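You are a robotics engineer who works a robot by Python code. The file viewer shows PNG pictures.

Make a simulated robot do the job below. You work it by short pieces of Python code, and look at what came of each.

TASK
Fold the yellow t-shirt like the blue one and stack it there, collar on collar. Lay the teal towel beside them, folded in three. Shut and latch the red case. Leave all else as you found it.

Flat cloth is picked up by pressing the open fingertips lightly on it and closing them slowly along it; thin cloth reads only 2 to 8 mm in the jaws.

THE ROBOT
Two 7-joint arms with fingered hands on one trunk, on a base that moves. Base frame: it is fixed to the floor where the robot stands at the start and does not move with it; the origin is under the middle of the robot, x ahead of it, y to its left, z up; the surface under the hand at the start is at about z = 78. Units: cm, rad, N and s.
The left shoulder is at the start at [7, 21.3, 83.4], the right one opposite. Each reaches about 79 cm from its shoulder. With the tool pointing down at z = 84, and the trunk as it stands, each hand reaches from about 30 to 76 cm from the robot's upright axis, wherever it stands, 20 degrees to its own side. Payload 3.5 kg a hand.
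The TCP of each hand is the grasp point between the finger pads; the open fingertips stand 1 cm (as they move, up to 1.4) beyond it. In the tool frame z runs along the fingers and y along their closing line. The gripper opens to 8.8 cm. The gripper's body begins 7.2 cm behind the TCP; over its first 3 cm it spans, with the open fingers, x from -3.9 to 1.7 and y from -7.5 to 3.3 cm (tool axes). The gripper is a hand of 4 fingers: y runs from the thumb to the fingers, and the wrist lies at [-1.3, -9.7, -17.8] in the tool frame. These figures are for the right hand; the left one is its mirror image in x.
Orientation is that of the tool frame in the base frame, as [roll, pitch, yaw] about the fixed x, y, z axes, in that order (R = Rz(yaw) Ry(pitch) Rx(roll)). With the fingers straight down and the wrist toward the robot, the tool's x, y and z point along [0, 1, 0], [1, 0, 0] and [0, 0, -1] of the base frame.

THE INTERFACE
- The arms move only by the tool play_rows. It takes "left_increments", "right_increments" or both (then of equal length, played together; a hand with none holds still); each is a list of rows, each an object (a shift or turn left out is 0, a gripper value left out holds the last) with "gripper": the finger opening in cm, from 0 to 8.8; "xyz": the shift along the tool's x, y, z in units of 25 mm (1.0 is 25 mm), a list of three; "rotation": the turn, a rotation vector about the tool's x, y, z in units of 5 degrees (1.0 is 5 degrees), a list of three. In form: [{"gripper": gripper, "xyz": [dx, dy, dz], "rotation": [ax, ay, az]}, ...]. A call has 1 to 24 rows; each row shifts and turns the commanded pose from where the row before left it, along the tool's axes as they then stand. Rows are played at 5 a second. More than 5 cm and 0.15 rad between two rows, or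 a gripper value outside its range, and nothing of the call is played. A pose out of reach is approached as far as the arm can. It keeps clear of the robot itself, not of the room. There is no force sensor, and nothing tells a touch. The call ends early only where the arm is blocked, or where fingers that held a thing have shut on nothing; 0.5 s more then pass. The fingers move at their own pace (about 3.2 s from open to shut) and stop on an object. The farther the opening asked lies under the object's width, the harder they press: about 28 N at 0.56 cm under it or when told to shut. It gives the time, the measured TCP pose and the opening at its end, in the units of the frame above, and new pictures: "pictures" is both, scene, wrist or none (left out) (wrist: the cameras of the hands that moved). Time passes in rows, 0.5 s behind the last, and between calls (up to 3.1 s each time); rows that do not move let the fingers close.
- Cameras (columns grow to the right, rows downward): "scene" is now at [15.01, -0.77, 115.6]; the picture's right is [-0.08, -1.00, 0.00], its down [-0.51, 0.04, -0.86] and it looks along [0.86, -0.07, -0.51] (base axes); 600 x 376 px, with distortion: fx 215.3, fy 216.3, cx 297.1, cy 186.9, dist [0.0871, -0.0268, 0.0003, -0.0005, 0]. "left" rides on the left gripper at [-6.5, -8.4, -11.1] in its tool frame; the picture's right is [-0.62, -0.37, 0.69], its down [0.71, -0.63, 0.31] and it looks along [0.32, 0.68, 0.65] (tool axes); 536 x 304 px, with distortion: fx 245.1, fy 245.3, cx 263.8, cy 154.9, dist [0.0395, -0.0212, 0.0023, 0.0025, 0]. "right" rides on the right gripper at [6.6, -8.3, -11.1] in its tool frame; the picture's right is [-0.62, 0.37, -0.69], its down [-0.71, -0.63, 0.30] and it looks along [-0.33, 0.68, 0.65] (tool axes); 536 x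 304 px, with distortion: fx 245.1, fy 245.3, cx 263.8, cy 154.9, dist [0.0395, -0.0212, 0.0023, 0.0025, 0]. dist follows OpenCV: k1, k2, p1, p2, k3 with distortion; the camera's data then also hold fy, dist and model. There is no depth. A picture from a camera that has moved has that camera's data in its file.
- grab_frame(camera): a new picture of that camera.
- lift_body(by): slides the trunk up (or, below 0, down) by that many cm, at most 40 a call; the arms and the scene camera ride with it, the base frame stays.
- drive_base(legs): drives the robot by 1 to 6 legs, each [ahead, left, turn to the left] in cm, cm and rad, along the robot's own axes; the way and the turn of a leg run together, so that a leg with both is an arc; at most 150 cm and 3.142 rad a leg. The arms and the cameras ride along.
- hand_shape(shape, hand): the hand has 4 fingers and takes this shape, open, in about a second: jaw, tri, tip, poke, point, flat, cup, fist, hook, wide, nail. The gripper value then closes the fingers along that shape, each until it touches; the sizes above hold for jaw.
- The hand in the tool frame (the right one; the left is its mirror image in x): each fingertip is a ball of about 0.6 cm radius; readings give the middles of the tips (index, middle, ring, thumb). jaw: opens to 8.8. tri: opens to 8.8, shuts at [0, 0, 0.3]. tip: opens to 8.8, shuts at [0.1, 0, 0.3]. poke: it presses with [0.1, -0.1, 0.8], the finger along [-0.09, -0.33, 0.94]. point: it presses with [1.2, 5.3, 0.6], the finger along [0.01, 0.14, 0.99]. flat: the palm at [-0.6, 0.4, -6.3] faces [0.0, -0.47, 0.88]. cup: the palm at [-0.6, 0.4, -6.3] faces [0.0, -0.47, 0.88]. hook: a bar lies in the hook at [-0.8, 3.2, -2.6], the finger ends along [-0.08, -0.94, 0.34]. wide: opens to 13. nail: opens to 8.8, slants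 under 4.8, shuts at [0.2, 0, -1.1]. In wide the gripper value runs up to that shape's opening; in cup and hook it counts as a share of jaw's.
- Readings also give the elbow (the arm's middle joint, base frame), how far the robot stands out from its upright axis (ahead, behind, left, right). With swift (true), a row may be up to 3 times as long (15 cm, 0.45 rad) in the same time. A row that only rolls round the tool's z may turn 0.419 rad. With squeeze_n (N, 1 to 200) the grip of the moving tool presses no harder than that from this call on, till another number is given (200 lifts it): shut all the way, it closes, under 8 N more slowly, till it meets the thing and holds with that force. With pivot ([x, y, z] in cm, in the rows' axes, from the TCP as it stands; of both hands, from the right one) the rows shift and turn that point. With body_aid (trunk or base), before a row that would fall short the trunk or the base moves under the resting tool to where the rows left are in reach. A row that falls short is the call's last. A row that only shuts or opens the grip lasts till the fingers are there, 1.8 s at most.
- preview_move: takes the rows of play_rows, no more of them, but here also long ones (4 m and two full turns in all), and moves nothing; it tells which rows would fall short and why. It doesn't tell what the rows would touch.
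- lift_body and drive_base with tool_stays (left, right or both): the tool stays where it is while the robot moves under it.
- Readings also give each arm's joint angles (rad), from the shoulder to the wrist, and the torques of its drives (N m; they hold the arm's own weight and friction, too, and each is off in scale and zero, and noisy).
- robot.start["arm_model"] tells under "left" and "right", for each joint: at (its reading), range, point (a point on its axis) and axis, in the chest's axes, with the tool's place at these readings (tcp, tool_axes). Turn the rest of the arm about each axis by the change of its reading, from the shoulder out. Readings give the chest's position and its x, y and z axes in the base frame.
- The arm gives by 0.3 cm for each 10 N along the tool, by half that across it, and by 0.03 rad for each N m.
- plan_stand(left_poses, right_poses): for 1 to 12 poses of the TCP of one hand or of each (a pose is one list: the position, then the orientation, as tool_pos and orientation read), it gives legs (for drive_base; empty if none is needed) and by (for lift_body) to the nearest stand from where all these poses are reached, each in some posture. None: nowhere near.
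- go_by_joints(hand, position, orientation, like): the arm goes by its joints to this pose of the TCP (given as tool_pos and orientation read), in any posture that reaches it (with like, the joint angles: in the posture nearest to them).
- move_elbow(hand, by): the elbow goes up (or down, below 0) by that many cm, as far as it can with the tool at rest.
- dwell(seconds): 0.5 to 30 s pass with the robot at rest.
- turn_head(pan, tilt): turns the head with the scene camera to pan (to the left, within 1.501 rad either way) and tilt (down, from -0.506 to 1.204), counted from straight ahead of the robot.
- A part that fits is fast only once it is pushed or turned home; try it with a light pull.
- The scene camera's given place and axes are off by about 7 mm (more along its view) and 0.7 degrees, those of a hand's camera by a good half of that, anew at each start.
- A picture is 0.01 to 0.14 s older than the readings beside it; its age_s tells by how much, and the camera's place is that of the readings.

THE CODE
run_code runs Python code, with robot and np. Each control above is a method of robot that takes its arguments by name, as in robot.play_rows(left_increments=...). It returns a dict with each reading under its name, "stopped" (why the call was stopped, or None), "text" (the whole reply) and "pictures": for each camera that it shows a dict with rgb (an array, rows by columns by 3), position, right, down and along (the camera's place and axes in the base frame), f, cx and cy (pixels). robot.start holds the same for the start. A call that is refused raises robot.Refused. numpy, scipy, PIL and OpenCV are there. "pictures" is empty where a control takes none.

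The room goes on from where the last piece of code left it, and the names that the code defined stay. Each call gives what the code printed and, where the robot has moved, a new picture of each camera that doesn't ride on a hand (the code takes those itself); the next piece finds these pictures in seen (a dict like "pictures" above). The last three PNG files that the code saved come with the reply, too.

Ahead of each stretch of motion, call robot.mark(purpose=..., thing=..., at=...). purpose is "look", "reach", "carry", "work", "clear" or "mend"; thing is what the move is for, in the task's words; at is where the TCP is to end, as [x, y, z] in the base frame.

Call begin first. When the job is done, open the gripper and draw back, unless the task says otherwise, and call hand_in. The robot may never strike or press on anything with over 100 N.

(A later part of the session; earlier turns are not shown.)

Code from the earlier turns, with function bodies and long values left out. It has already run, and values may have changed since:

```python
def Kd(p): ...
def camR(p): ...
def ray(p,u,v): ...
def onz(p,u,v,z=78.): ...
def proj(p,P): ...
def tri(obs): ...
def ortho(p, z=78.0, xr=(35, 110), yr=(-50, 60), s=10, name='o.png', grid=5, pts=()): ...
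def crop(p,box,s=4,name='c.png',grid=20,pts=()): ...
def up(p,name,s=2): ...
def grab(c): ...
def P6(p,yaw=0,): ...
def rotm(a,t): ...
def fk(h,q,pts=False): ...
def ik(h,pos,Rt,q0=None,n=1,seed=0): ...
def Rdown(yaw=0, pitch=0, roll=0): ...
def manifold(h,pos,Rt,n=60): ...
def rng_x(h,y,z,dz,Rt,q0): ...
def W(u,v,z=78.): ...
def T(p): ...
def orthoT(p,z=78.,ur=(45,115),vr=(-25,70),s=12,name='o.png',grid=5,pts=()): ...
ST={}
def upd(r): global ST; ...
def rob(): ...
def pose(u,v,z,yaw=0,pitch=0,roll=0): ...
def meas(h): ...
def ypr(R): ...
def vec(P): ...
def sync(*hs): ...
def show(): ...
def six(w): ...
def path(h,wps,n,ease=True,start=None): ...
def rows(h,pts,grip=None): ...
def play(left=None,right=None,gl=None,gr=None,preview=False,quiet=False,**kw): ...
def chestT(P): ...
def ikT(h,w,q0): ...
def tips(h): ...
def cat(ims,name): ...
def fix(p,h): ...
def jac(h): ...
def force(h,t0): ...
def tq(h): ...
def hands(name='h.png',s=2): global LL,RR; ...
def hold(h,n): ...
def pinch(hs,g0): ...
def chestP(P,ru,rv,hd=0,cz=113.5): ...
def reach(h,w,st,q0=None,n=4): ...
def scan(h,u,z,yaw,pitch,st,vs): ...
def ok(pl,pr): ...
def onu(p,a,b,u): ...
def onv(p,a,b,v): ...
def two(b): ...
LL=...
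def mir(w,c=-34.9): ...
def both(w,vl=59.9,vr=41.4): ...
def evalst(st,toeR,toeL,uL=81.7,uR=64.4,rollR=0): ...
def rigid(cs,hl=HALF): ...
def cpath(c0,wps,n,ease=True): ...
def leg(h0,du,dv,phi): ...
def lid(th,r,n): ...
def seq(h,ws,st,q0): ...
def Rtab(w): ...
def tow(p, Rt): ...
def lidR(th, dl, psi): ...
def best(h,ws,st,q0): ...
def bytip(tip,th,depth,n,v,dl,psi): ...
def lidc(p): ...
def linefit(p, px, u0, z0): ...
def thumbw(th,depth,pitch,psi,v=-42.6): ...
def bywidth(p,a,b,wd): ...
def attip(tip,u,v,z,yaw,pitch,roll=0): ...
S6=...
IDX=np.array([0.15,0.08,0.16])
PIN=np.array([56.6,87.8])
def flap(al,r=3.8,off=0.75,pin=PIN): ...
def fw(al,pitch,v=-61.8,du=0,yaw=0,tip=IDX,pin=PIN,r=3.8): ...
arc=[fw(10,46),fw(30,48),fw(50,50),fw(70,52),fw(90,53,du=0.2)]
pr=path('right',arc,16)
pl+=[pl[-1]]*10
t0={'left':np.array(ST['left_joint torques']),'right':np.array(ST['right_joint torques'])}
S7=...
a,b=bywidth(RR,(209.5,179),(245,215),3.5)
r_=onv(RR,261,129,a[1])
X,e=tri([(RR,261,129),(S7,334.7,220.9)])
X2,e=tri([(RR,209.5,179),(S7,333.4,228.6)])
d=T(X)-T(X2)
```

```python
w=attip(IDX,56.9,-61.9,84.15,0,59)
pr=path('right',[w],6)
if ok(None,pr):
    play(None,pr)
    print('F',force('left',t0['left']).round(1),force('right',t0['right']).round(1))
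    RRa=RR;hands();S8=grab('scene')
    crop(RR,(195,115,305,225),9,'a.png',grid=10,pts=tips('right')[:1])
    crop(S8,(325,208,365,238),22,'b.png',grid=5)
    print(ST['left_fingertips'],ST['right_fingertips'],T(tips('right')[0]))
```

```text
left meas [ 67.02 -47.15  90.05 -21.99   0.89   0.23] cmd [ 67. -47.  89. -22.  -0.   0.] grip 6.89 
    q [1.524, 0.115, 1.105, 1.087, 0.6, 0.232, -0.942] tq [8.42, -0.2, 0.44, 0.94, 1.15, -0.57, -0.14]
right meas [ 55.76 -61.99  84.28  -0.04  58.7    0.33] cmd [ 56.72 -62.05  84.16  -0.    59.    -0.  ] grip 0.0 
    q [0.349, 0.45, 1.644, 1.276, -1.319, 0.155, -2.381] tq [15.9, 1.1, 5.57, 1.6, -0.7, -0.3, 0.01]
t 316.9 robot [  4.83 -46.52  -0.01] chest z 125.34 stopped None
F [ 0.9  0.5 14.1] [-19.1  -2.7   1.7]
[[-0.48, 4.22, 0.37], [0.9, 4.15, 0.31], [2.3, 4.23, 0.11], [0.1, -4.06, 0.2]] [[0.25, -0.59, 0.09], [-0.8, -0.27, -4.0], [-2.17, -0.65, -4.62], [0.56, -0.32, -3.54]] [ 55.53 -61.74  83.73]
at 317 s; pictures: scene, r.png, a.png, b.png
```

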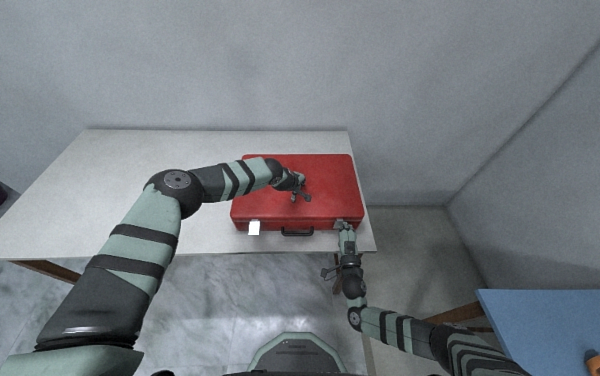

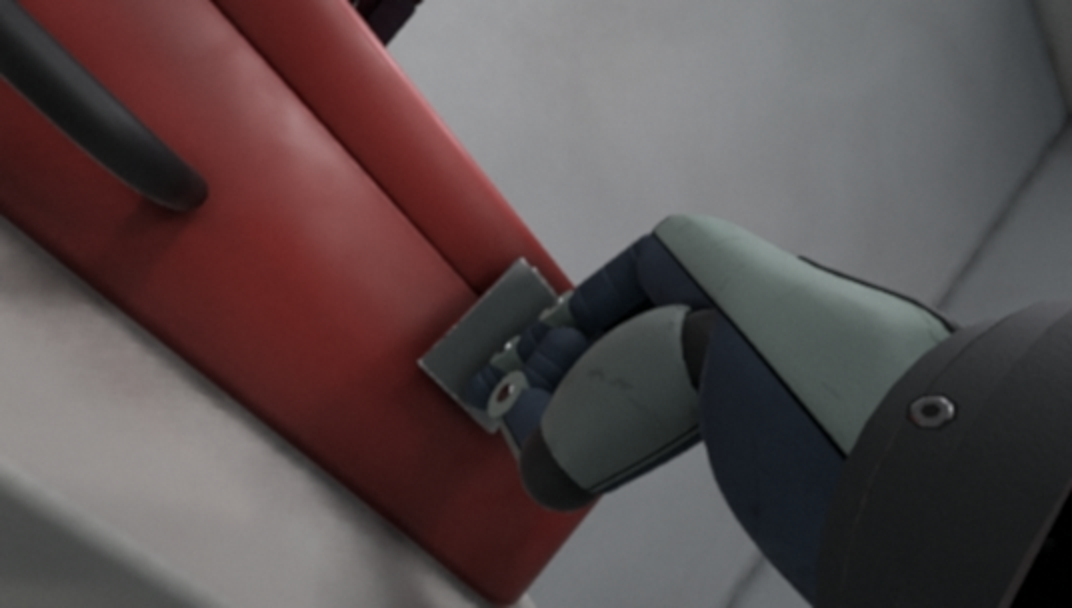

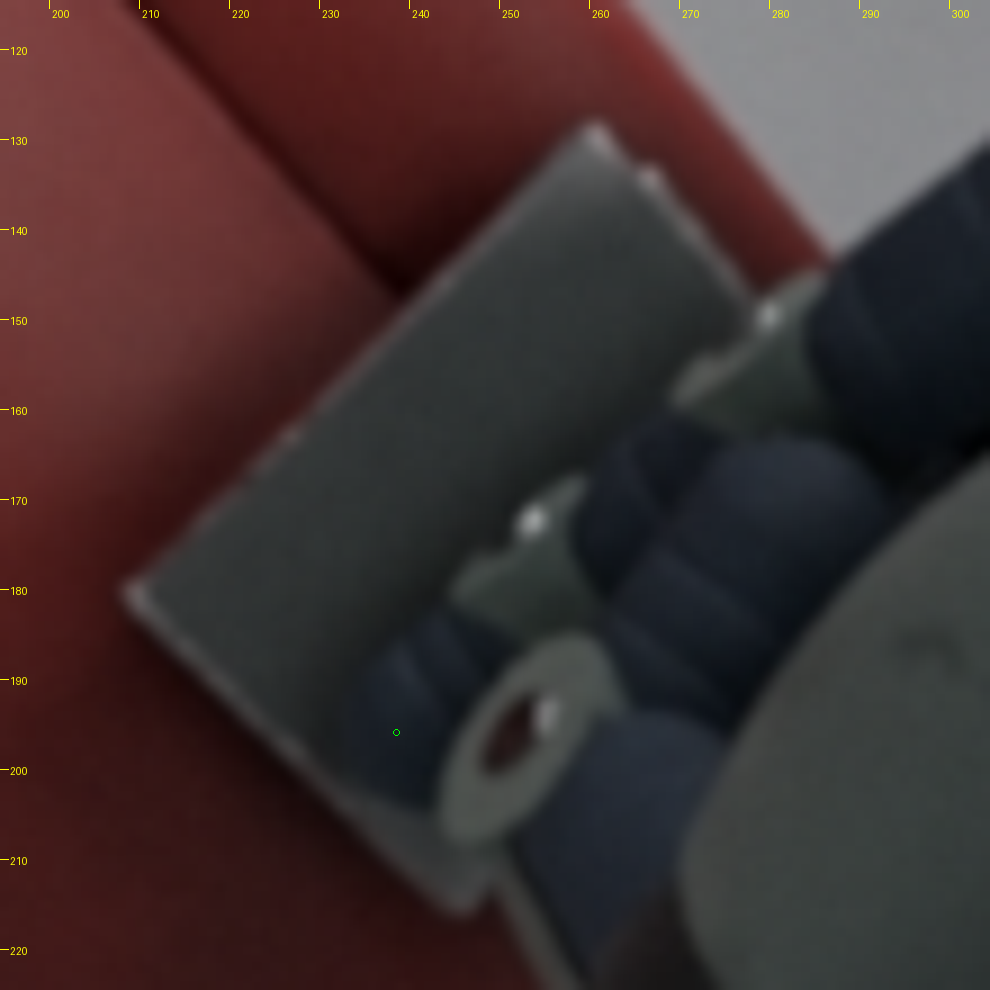

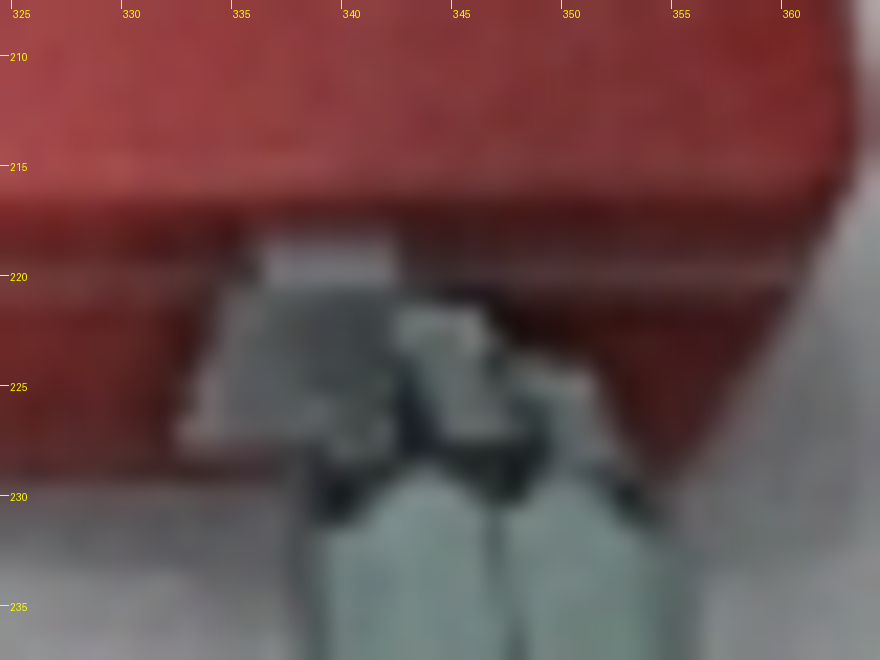

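```python
def ang(p,tl,tr,rl,wd=3.5):
    a,b=bywidth(p,tl,tr,wd);r_=onv(p,*rl,a[1])
    return a,b,r_.round(2),round(np.linalg.norm(r_-a),2),round(np.degrees(np.arctan2(r_[2]-a[2],r_[0]-a[0])),1)
print(ang(RRa,(209.0,179),(245,215),(261,128.5)))
print(ang(RR,(208.5,180.3),(245.3,216.3),(260.5,128.3)))
X,e=tri([(RR,260.5,128.3),(S8,334.6,220.5)]);print(T(X),e)
X2,e=tri([(RR,208.5,180.3),(S8,332.7,227.8)]);print(T(X2),e)
d=T(X)-T(X2);print(np.degrees(np.arctan2(d[2],d[0])),np.linalg.norm(d))
for al in(80,85,90,95):
    P=[W(56.3,-60,87.8),W(56.3-4.7*np.cos(np.radians(al)),-60,87.8-4.7*np.sin(np.radians(al)))]
    uv=proj(S8,P);uv2=proj(RR,P);print(al,(uv[1]-uv[0]).round(2),(uv2[1]-uv2[0]).round(1))
print(T(S8['position']))
```

```text
(array([ 56.1 , -59.91,  83.17]), array([ 56.1 , -63.41,  83.15]), array([ 56.39, -59.91,  87.86]), np.float64(4.7), np.float64(86.4))
(array([ 56.37, -59.92,  83.15]), array([ 56.37, -63.42,  83.16]), array([ 56.47, -59.92,  87.93]), np.float64(4.79), np.float64(88.8))
[ 55.57 -60.03  87.68] [array([3.8, 3.5]), array([-0.9, -0.2])]
[ 55.14 -59.92  83.15] [array([4. , 3.5]), array([-0.8, -0.2])]
84.60910437698006 4.554207001411913
80 [-1.36  8.45] [-48.3  53. ]
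85 [-1.5   7.52] [-50.3  52.5]
90 [-1.64  6.55] [-51.8  51.5]
95 [-1.76  5.53] [-52.9  50.3]
[ 17.58 -46.84 154.25]
at 317 s; pictures: none, as the robot has not moved
```

```python
w=attip(IDX,57.75,-61.9,84.15,0,61)
pr=hold('right',1)+path('right',[w],5)
pl=path('left',[(66.9,-47,88.3,-22,0,0)],3);pl+=[pl[-1]]*3
if ok(pl,pr):
    play(pl,pr)
    print('F',force('left',t0['left']).round(1),force('right',t0['right']).round(1))
    RRb=RR;hands();S9=grab('scene')
    crop(RR,(195,115,305,225),9,'a.png',grid=10,pts=tips('right')[:1])
    crop(S9,(325,208,365,238),22,'b.png',grid=5)
    print(ST['left_fingertips'],ST['right_fingertips'],T(tips('right')[0]))
```

```text
left meas [ 67.12 -47.15  90.04 -21.71   0.78   0.23] cmd [ 66.9 -47.   88.3 -22.   -0.    0. ] grip 6.94 
    q [1.52, 0.106, 1.101, 1.066, 0.602, 0.223, -0.942] tq [1.85, -1.72, -1.93, 3.63, 2.29, -1.6, -0.23]
right meas [ 56.13 -62.01  84.18   0.25  60.48   0.12] cmd [ 57.57 -62.05  84.16  -0.    61.     0.  ] grip 0.0 
    q [0.351, 0.421, 1.649, 1.203, -1.326, 0.119, -2.342] tq [21.72, 0.12, 6.73, 1.98, -1.06, -0.68, 0.09]
t 318.6 robot [  4.84 -46.52  -0.01] chest z 125.36 stopped None
F [ 4.4  1.9 23.7] [-29.   -4.9  -1.1]
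[[-0.48, 4.22, 0.37], [1.01, 4.15, 0.34], [2.3, 4.23, 0.11], [0.2, -3.88, 0.31]] [[0.35, -0.49, -0.03], [-0.8, -0.27, -4.0], [-2.17, -0.65, -4.62], [0.56, -0.32, -3.54]] [ 55.86 -61.66  83.77]
at 319 s; pictures: scene, r.png, a.png, b.png
```

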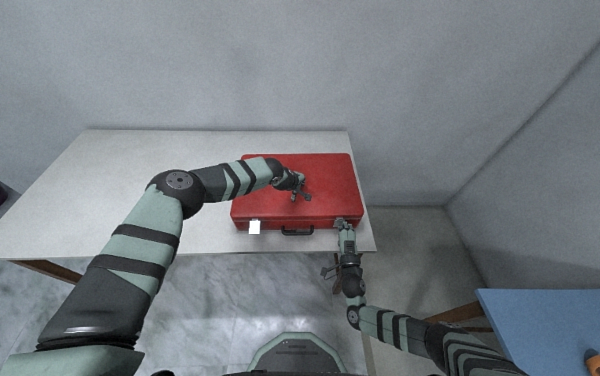

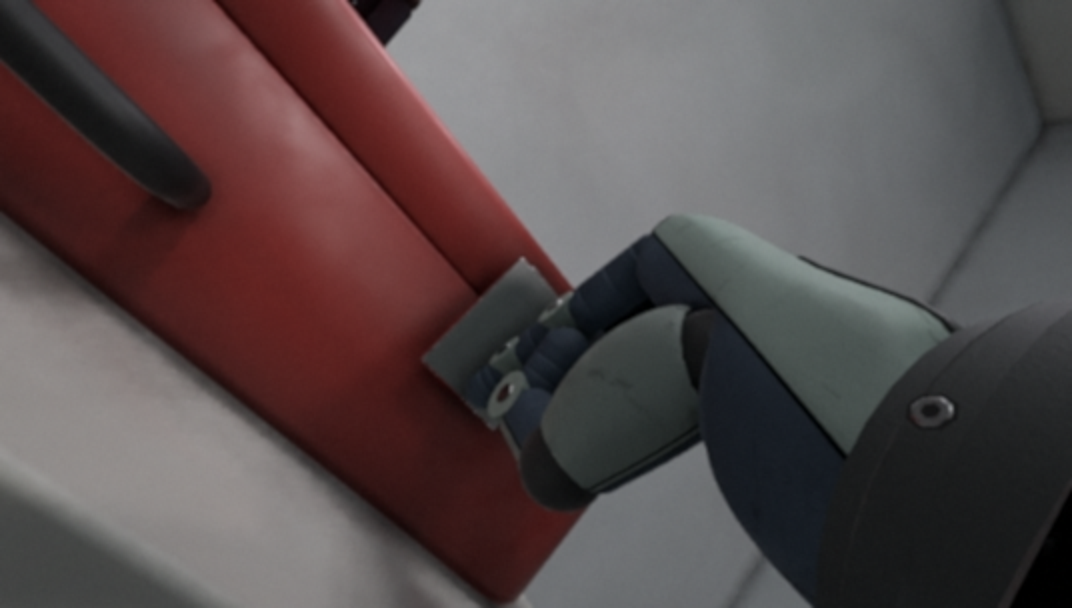

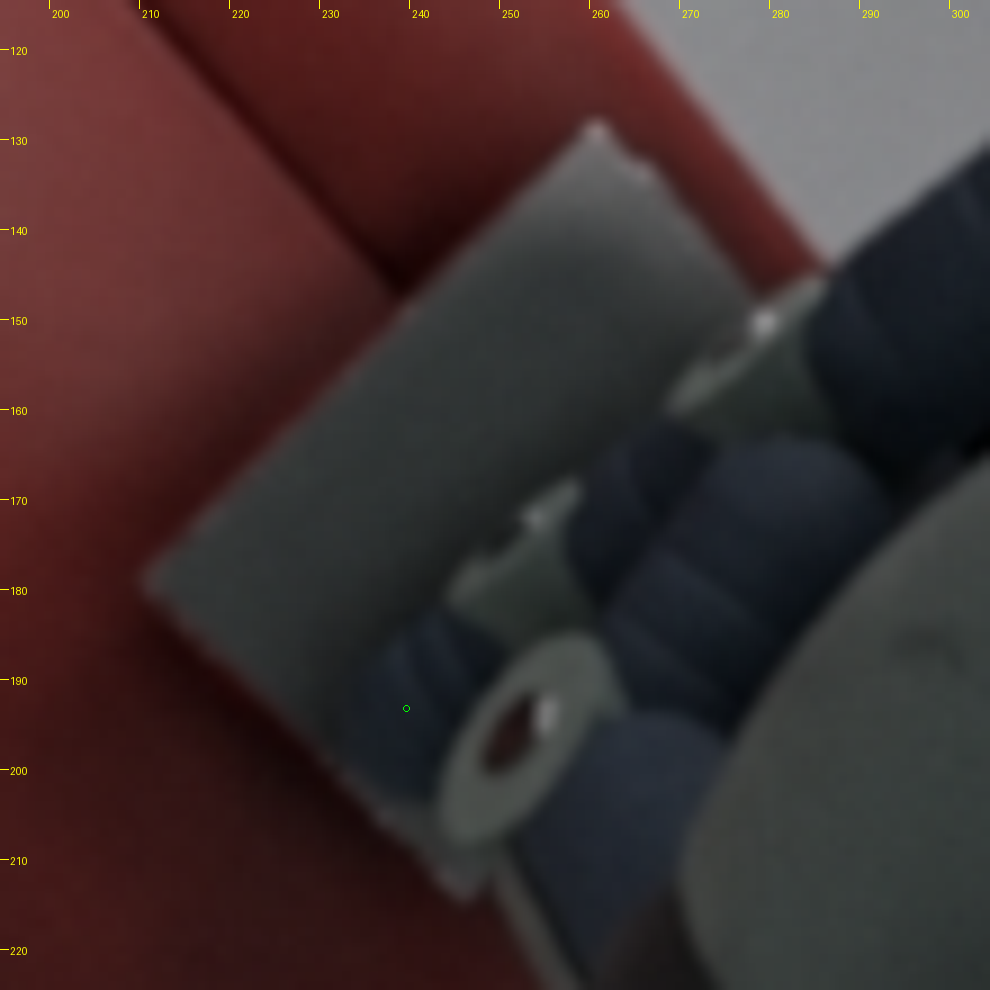

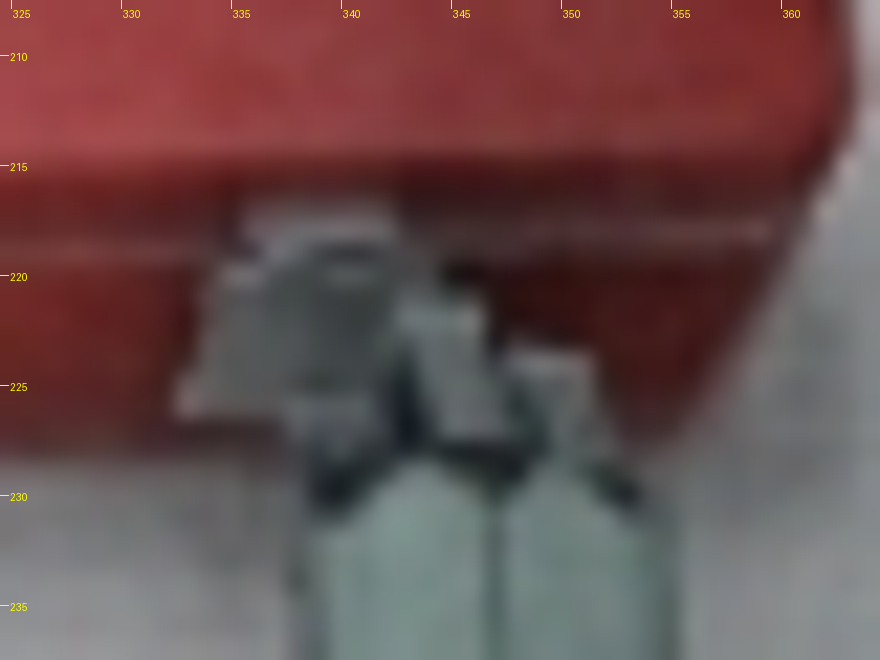

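```python
X=T(onz(S6,252.8,234.6,87.0));X2=T(onz(S6,335.6,234.5,87.0));print(X,X2)
crop(S9,(235,208,275,243),20,'b.png',grid=5)
RH=(64,-44.5,91.3,22,19,0)
pr=path('right',[(53.2,-62,84.6,0,58,0)],4)
pr+=path('right',[(52.6,-60.5,89.5,3,48,0),(56,-55,92.6,12,34,0),RH],18,start=pr[-1])
LP=(51.9,-32.4,90.6,0,45,0)
pl=hold('left',2)+path('left',[(66,-46,92.8,-21,4,0),(57.5,-38,93.6,-10,27,0),LP],18)+[six(LP)]*2
print(len(pl),len(pr),ok(pl,pr))
for w in pl[6:20]:
    p,R=pose(*w);print([T(p+R@np.array(t)).round(1).tolist() for t in ST['left_fingertips'][2:]])
IDXL=IDX*[-1,1,1]
print(ok(pl[3::4]+[fw(10,46,-32.4,tip=IDXL),fw(50,52,-32.4,tip=IDXL),fw(90,58,-32.4,du=1.5,tip=IDXL)],None))
```

```text
[ 51.15 -32.26  87.  ] [ 50.86 -60.09  87.  ]
22 22 True
[[70.0, -44.6, 93.4], [61.7, -43.8, 92.3]]
[[69.0, -43.5, 93.8], [60.7, -42.9, 92.3]]
[[67.6, -42.1, 94.2], [59.4, -41.8, 92.2]]
[[66.0, -40.5, 94.6], [58.0, -40.5, 92.1]]
[[64.3, -38.9, 94.9], [56.5, -39.2, 91.9]]
[[62.7, -37.4, 95.2], [55.1, -38.0, 91.7]]
[[61.3, -36.0, 95.5], [54.0, -36.9, 91.5]]
[[60.0, -34.8, 95.5], [53.0, -36.0, 91.1]]
[[58.9, -33.7, 95.3], [52.1, -35.1, 90.5]]
[[57.8, -32.7, 94.9], [51.3, -34.3, 89.9]]
[[56.9, -31.9, 94.5], [50.7, -33.6, 89.2]]
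[[56.1, -31.1, 94.1], [50.1, -33.0, 88.6]]
[[55.5, -30.6, 93.8], [49.7, -32.6, 88.1]]
[[55.0, -30.1, 93.5], [49.4, -32.2, 87.6]]
True
at 319 s; pictures: scene, b.png
```

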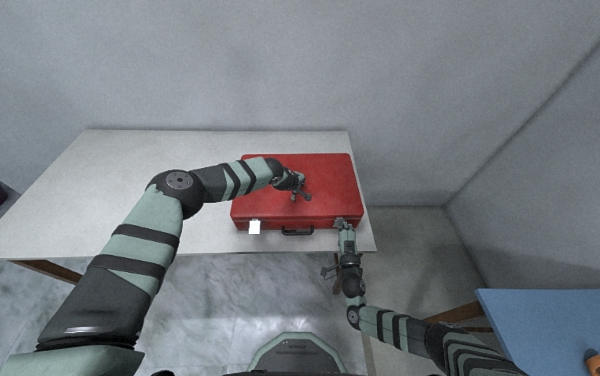

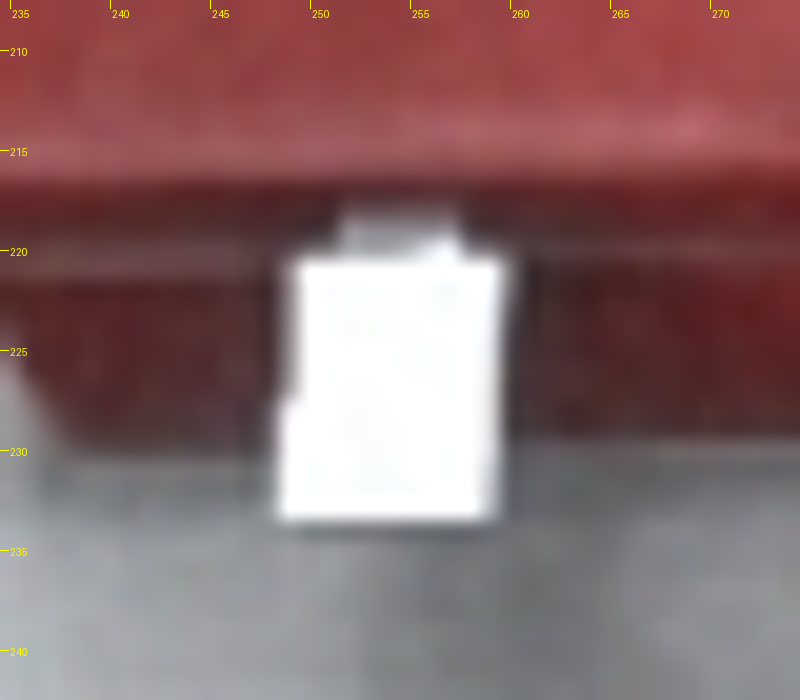

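```python
robot.mark(purpose='clear',thing='right latch of the red case',at=[float(x) for x in W(53,-62,85)])
pr=path('right',[(53.0,-62,85.0,0,57,0)],5)
pl=hold('left',2)+path('left',[(67,-47,90.0,-22,0,0)],3)
play(pl,pr)
hands();S10=grab('scene')
crop(RR,(150,120,280,250),8,'a.png',grid=10)
crop(S10,(325,208,365,238),22,'b.png',grid=5)
```

```text
left meas [ 67.03 -47.02  90.14 -21.82   0.38   0.11] cmd [ 67. -47.  90. -22.  -0.   0.] grip 7.15 
    q [1.538, 0.129, 1.108, 1.124, 0.616, 0.244, -0.925] tq [14.65, -0.02, 3.8, -0.05, -0.27, -0.11, -0.07]
right meas [ 52.93 -62.07  85.04  -0.22  57.21   0.21] cmd [ 53. -62.  85.  -0.  57.   0.] grip 0.0 
    q [0.216, 0.511, 1.766, 1.487, -1.29, 0.096, -2.543] tq [6.16, 1.4, 2.45, 2.58, -0.84, -0.56, 0.06]
t 320.2 robot [  4.86 -46.52  -0.01] chest z 125.27 stopped None
at 320 s; pictures: scene, r.png, a.png, b.png
```

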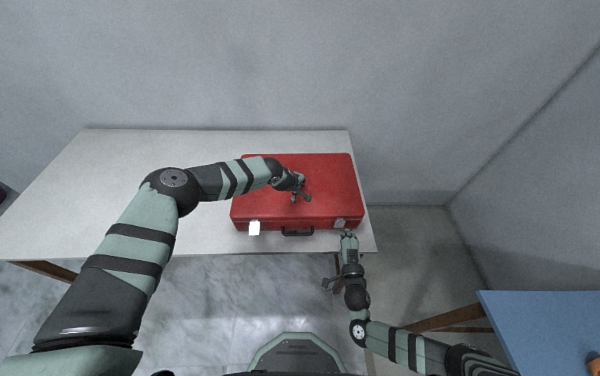

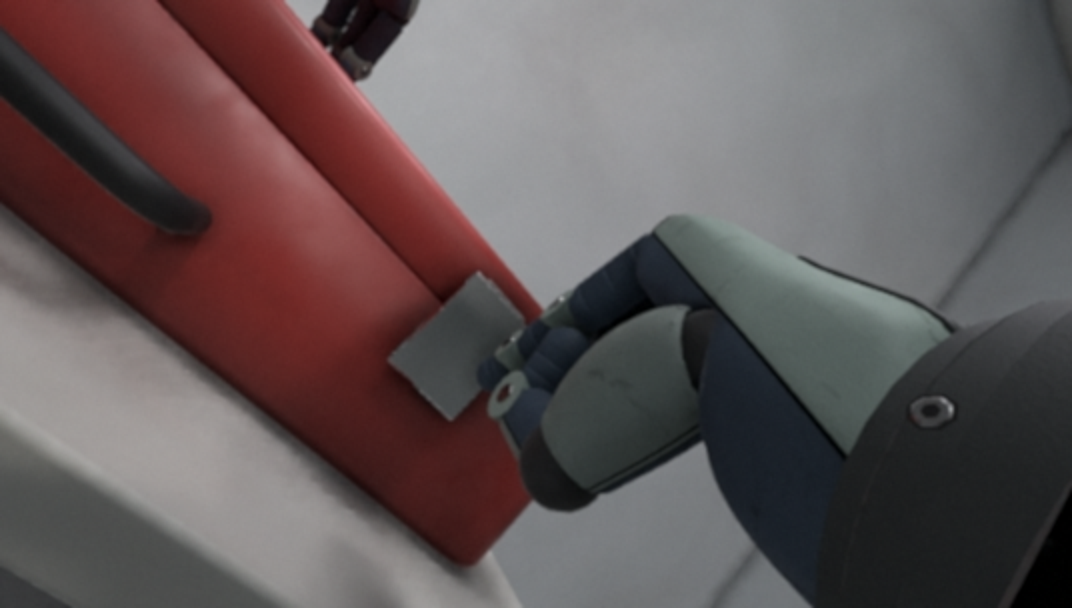

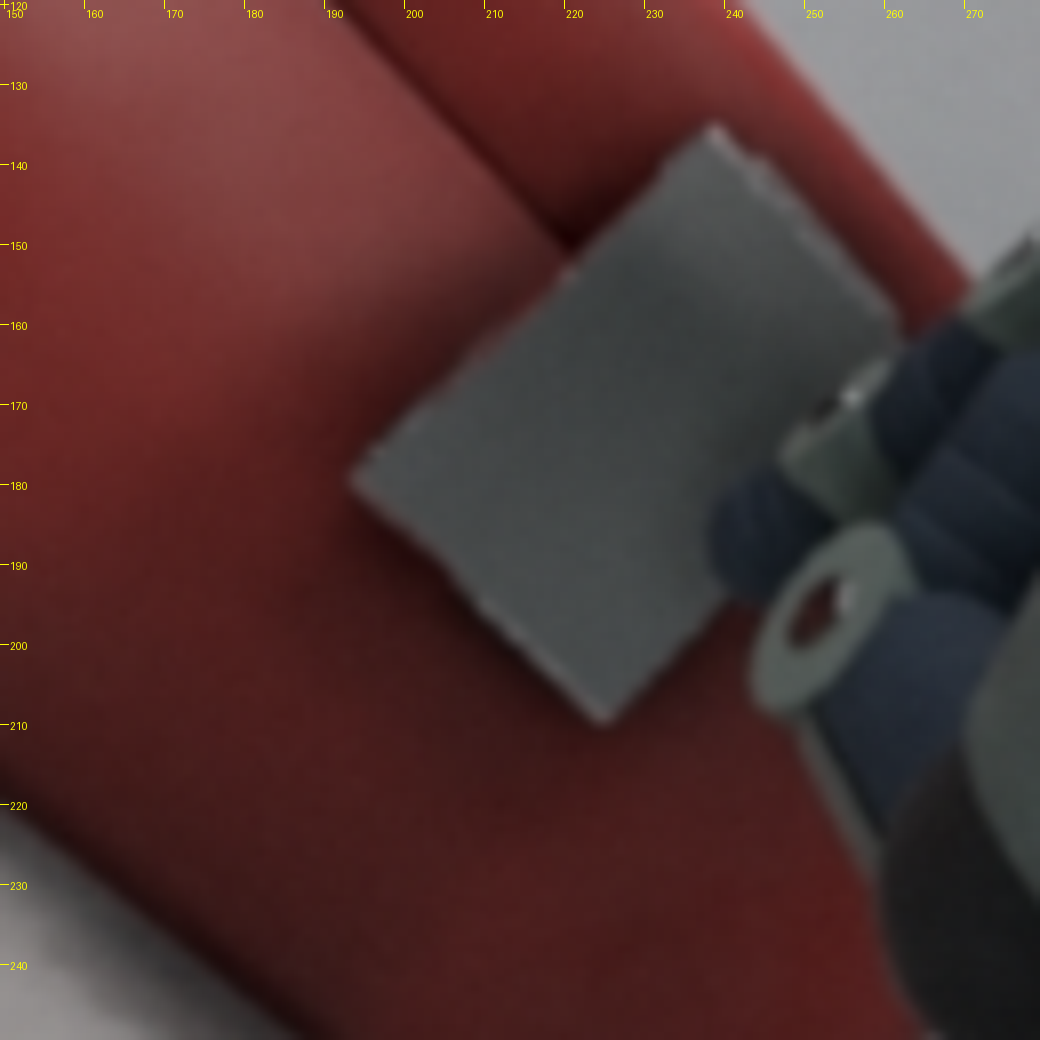

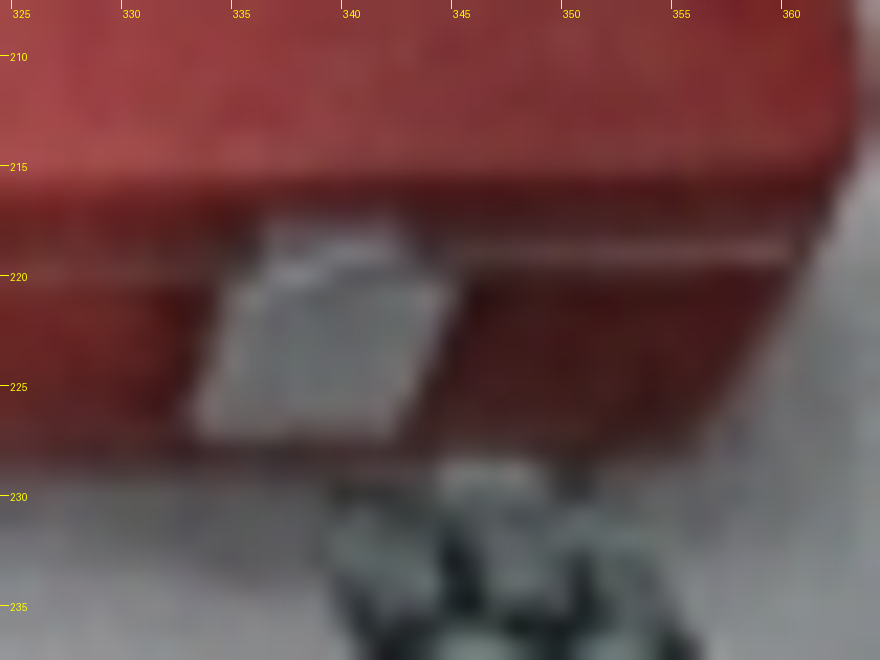

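```python
print(ang(RR,(193,179.3),(225,210.3),(239,134.7)))
LP=(51.9,-32.4,91.1,0,45,0)
pr=path('right',[(52.8,-60.8,89.5,3,48,0),(56,-55,92.6,12,34,0),RH],19)
pl=path('left',[(66,-46,92.8,-21,4,0),(57.5,-38,93.6,-10,27,0),LP],18)+[six(LP)]
if ok(pl,pr):
    robot.mark(purpose='reach',thing='left latch of the red case',at=[float(x) for x in W(*LP[:3])])
    play(pl,pr)
    upd(robot.hand_shape(shape='poke',hand='left'))
    hands();S11=grab('scene')
    print(ST['left_fingertips'],ST['right_fingertips'],T(tips('left')[0]),T(tips('right')[0]))
    crop(LL,(260,150,400,270),7,'a.png',grid=10,pts=tips('left')[:1]+[W(56.6,-30.6,87.9),W(56.6,-34.1,87.9),W(52,-30.6,87),W(52,-34.1,87)])
```

```text
(array([ 56.75, -59.94,  83.17]), array([ 56.75, -63.44,  83.15]), array([ 56.9 , -59.94,  87.98]), np.float64(4.81), np.float64(88.3))
left meas [ 51.89 -32.41  91.07   0.18  45.18  -0.08] cmd [ 51.9 -32.4  91.1  -0.   45.    0. ] grip 7.23 
    q [1.595, -0.281, -0.185, 2.025, -0.831, 1.918, -0.564] tq [11.75, 0.61, -1.11, 1.14, -0.39, 0.55, -0.1]
right meas [ 63.88 -44.47  91.38  21.9   19.23   0.  ] cmd [ 64.  -44.5  91.3  22.   19.    0. ] grip 0.0 
    q [0.733, 0.3, 2.098, 1.525, 0.178, 0.871, -2.15] tq [14.63, -1.49, 4.41, 3.27, -0.79, -0.28, 0.05]
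t 325.1 robot [  4.84 -46.52  -0.01] chest z 125.31 stopped None
[[-0.24, 0.35, 0.48], [0.8, -0.36, -3.73], [2.13, -0.63, -4.05], [-0.84, 0.01, -3.27]] [[0.21, 0.01, 0.3], [-0.8, -0.27, -4.0], [-2.17, -0.65, -4.62], [0.56, -0.32, -3.54]] [ 52.48 -32.65  90.99] [ 63.9  -44.23  91.1 ]
at 327 s; pictures: scene, l.png, r.png, a.png
```

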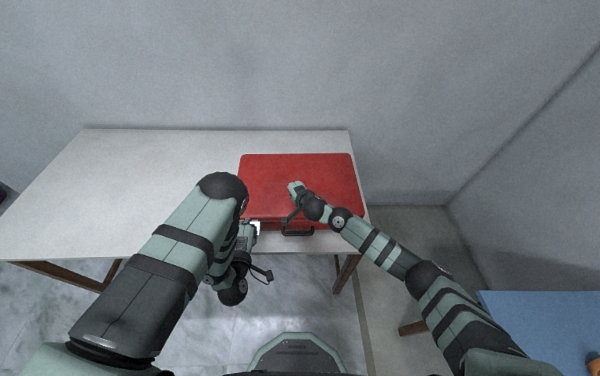

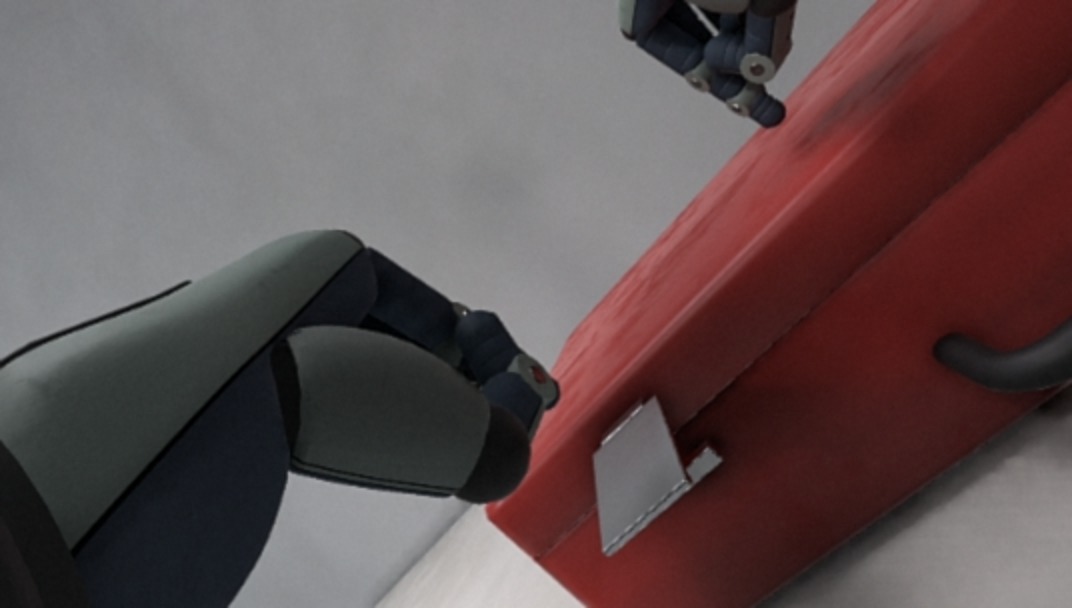

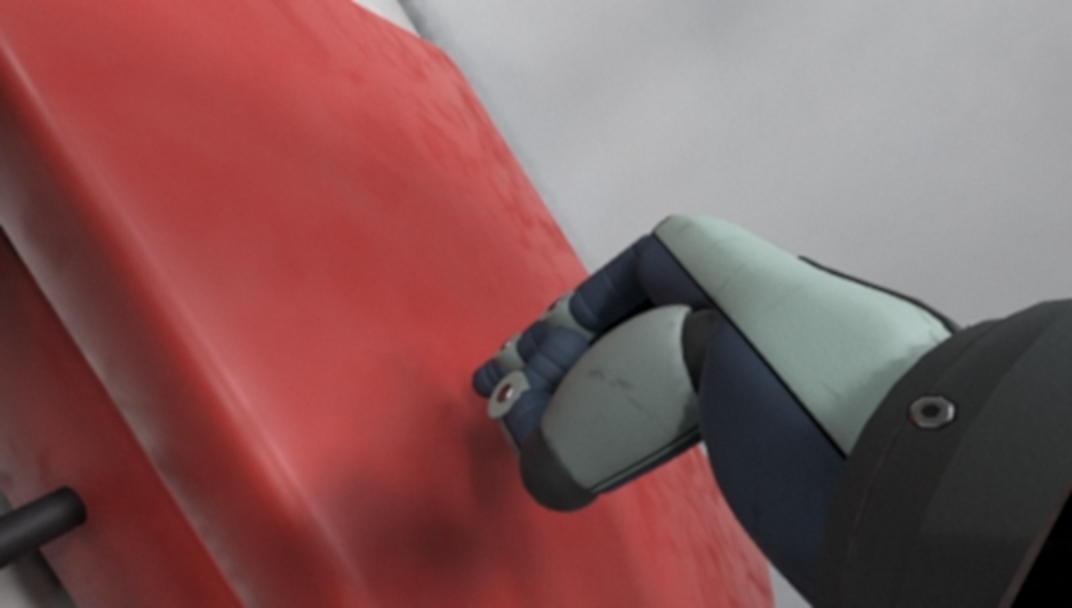

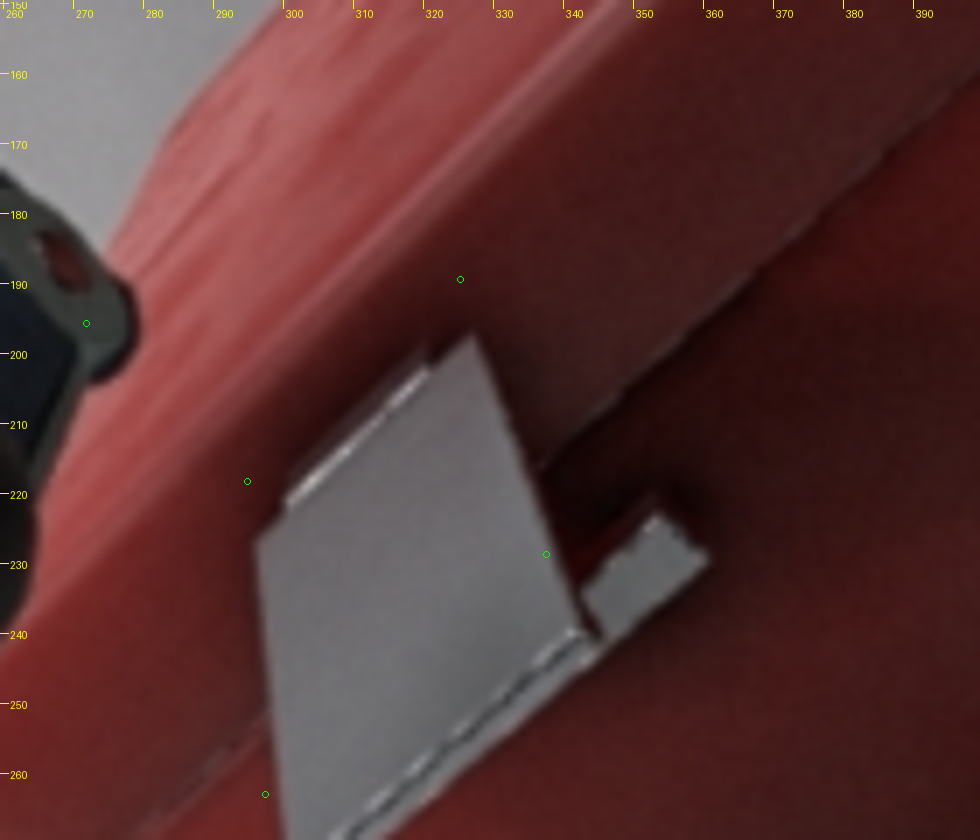

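```python
ra,rb=bywidth(LL,(296,227),(327,197.3),3.5);ta,tb=bywidth(LL,(302,275),(342.5,239.5),3.5);print(ra,rb,ta,tb)
upd(robot.grab_frame(camera='left')) if False else None
PL=np.array([(ra[0]+rb[0])/2+0.1,(ra[2]+rb[2])/2-0.1]);VL=(ra[1]+rb[1]+ta[1]+tb[1])/4;print(PL,VL)
arcL=[fw(10,46,VL,tip=IDXL,pin=PL),fw(30,48,VL,tip=IDXL,pin=PL),fw(50,51,VL,tip=IDXL,pin=PL),fw(70,54,VL,tip=IDXL,pin=PL),fw(90,56,VL,du=0.3,tip=IDXL,pin=PL),fw(90,58,VL,du=1.5,tip=IDXL,pin=PL)]
print(np.array(arcL).round(1))
pl=path('left',arcL,19)
pr=path('right',[(63.8,-44.5,88.9,22,19,0)],6);pr+=[pr[-1]]*13
print(ok(pl,pr))
print(best('left',arcL,(4.8,-46.5,0,125.3),ST['left_joint angles']))
```

```text
[ 55.98 -30.4   87.51] [ 55.99 -33.9   87.56] [ 51.59 -30.45  86.45] [ 51.62 -33.95  86.52]
[56.09 87.44] -32.175
[[ 52.  -32.   87.6   0.   46.    0. ]
 [ 52.2 -32.   86.2   0.   48.    0. ]
 [ 52.9 -32.   85.    0.   51.    0. ]
 [ 53.9 -32.   84.2   0.   54.    0. ]
 [ 55.5 -32.   83.7   0.   56.    0. ]
 [ 56.7 -32.   83.7   0.   58.    0. ]]
True
([0.11, 0.09, 0.08, 0.08, 0.11, 0.13], array([ 1.23, -0.15, -0.16,  1.4 , -0.71,  1.88, -0.61]))
at 327 s; pictures: scene
```

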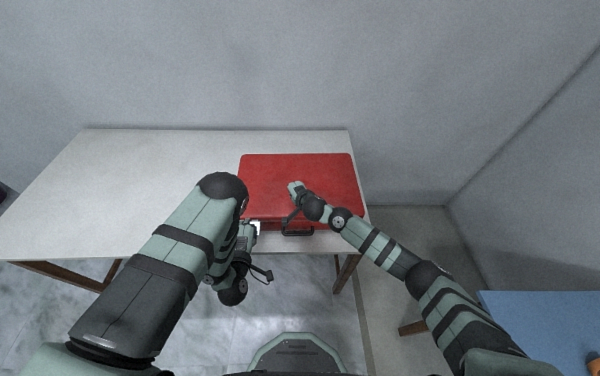

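```python
PL=np.array([56.2,87.7])
arcL=[fw(10,46,VL,tip=IDXL,pin=PL),fw(30,48,VL,tip=IDXL,pin=PL),fw(50,51,VL,tip=IDXL,pin=PL),fw(70,54,VL,tip=IDXL,pin=PL),fw(90,57,VL,du=0.3,tip=IDXL,pin=PL),fw(90,59,VL,du=1.7,tip=IDXL,pin=PL)]
pl=path('left',arcL,20)
pr=path('right',[(63.8,-44.5,88.7,22,19,0)],6);pr+=[pr[-1]]*14
t0={'left':np.array(ST['left_joint torques']),'right':np.array(ST['right_joint torques'])}
if ok(pl,pr):
    robot.mark(purpose='work',thing='left latch of the red case',at=[float(x) for x in W(*arcL[-1][:3])])
    play(pl,pr)
    print('F',force('left',t0['left']).round(1),force('right',t0['right']).round(1))
    hands();S12=grab('scene')
    crop(LL,(225,115,345,235),8,'a.png',grid=10,pts=tips('left')[:1])
    print(ST['left_fingertips'],ST['right_fingertips'],T(tips('left')[0]),T(tips('right')[0]))
```

```text
left meas [ 55.77 -32.06  84.12   0.44  58.47  -0.44] cmd [ 56.97 -32.02  83.91  -0.    59.    -0.  ] grip 0.0 
    q [1.257, -0.133, -0.108, 1.461, -0.56, 1.904, -0.483] tq [17.09, 1.6, -1.46, -5.43, -0.04, 0.0, -0.24]
right meas [ 63.55 -44.52  89.88  21.49  20.32   0.18] cmd [ 63.8 -44.5  88.7  22.   19.    0. ] grip 0.0 
    q [0.716, 0.293, 2.061, 1.473, 0.094, 0.812, -2.187] tq [6.19, -1.6, 0.69, 0.56, 1.12, 0.45, -0.04]
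t 331.2 robot [  4.82 -46.52  -0.01] chest z 125.28 stopped None
F [-26.2   0.6   9.9] [ 5.2 -0.6 11.5]
[[-0.36, -1.0, -0.24], [0.77, -0.35, -4.01], [2.06, -0.58, -4.61], [-0.48, -0.44, -3.41]] [[0.24, 0.17, 0.32], [-0.8, -0.27, -4.0], [-2.17, -0.65, -4.62], [0.56, -0.32, -3.54]] [ 55.04 -32.43  83.39] [ 63.71 -44.2   89.64]
at 331 s; pictures: scene, l.png, r.png, a.png
```

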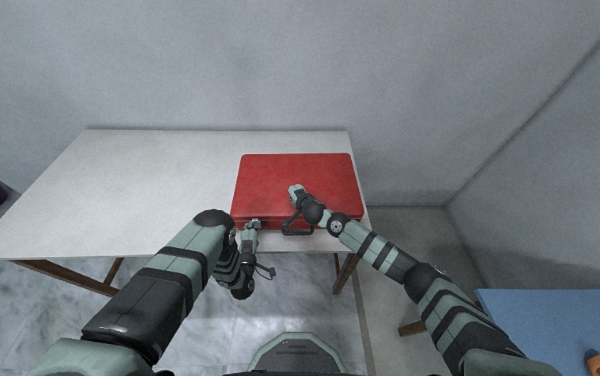

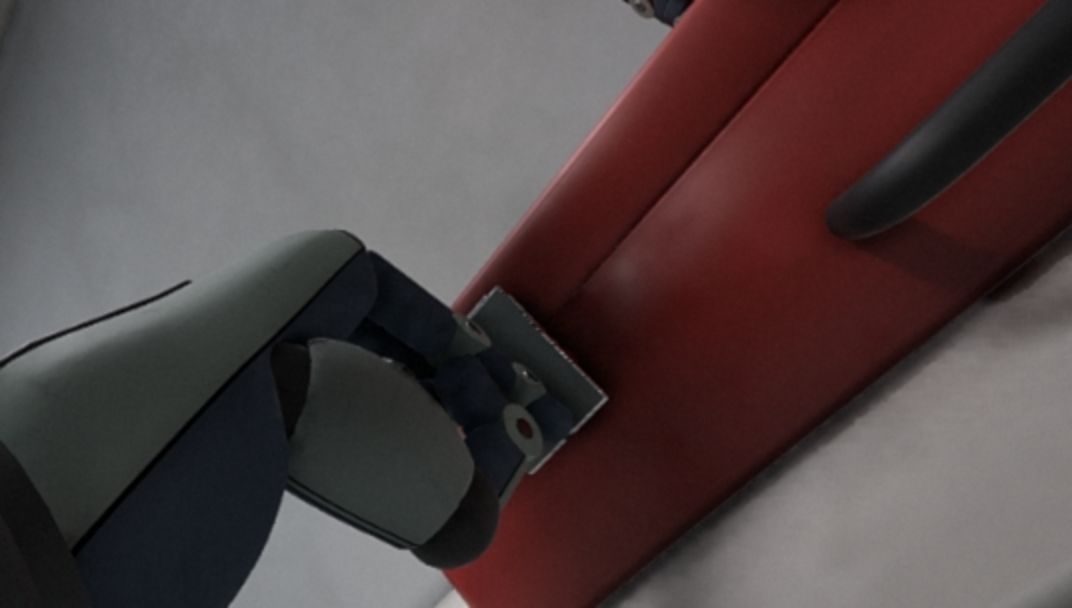

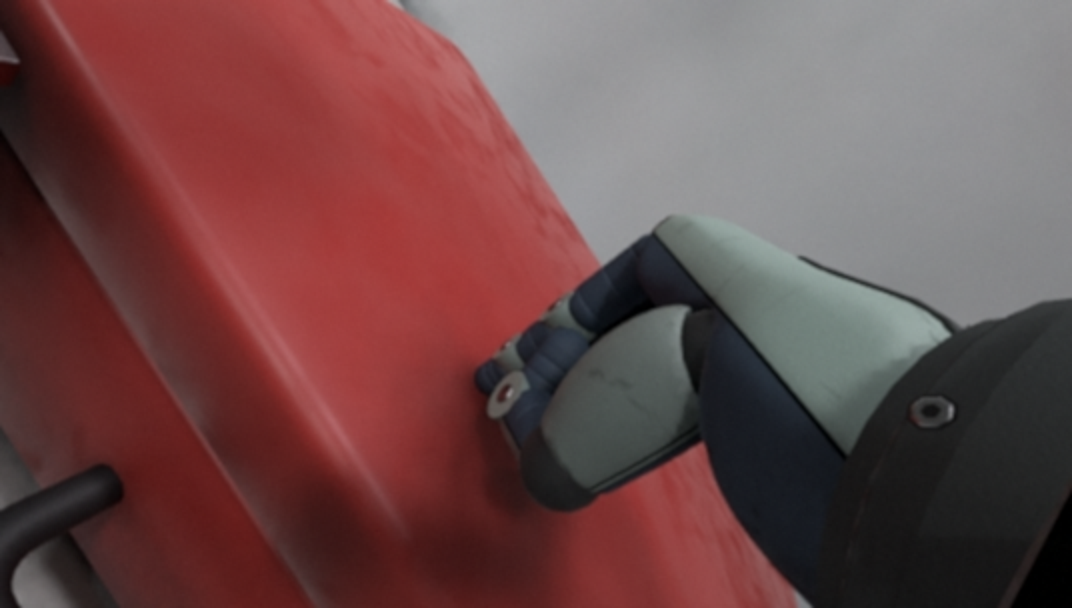

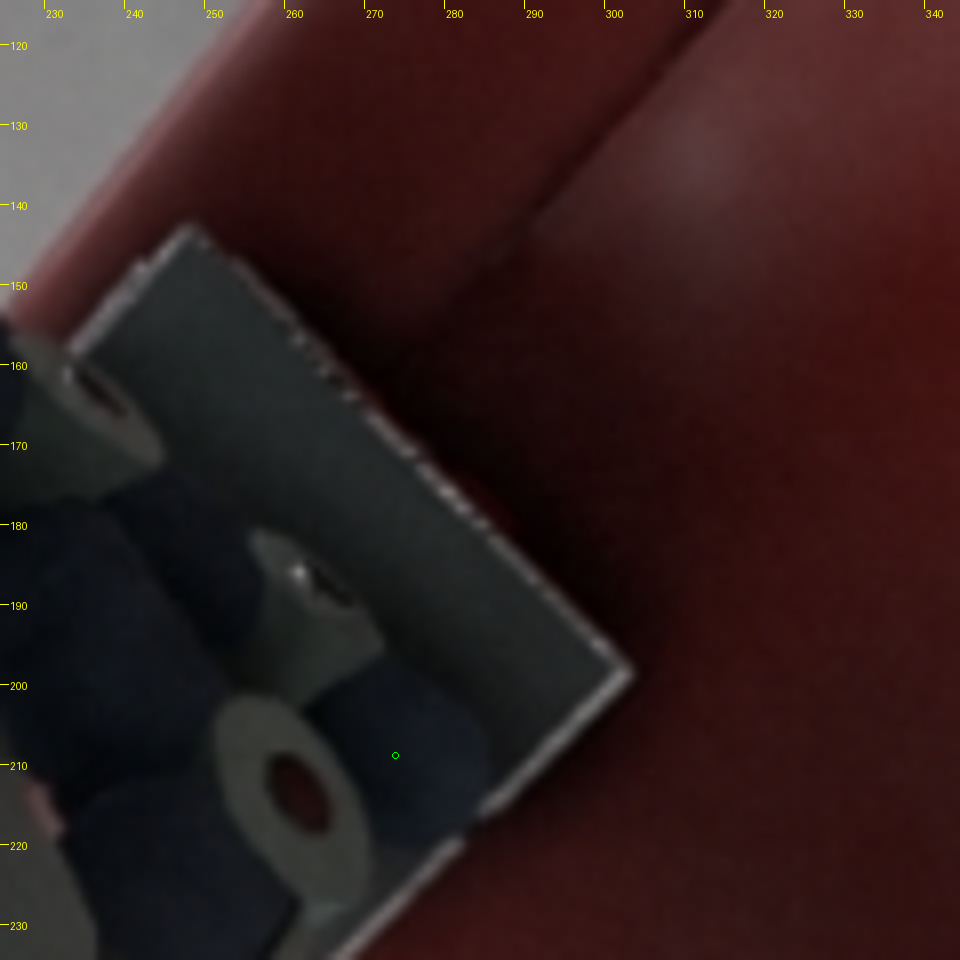

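```python
crop(LL,(225,125,345,245),8,'a.png',grid=10)
a,b=bywidth(LL,(265.7,236.8),(303.3,198.6),3.5);r_=onv(LL,248.3,142.5,b[1]);print(a,b,r_,np.linalg.norm(r_-b),np.degrees(np.arctan2(r_[2]-b[2],r_[0]-b[0])))
crop(S12,(235,208,275,243),20,'b.png',grid=5)
```

```text
[ 55.77 -30.38  82.61] [ 55.77 -33.88  82.68] [ 55.6  -33.88  87.32] 4.6444720768425 92.10479346485288
at 331 s; pictures: a.png, b.png
```

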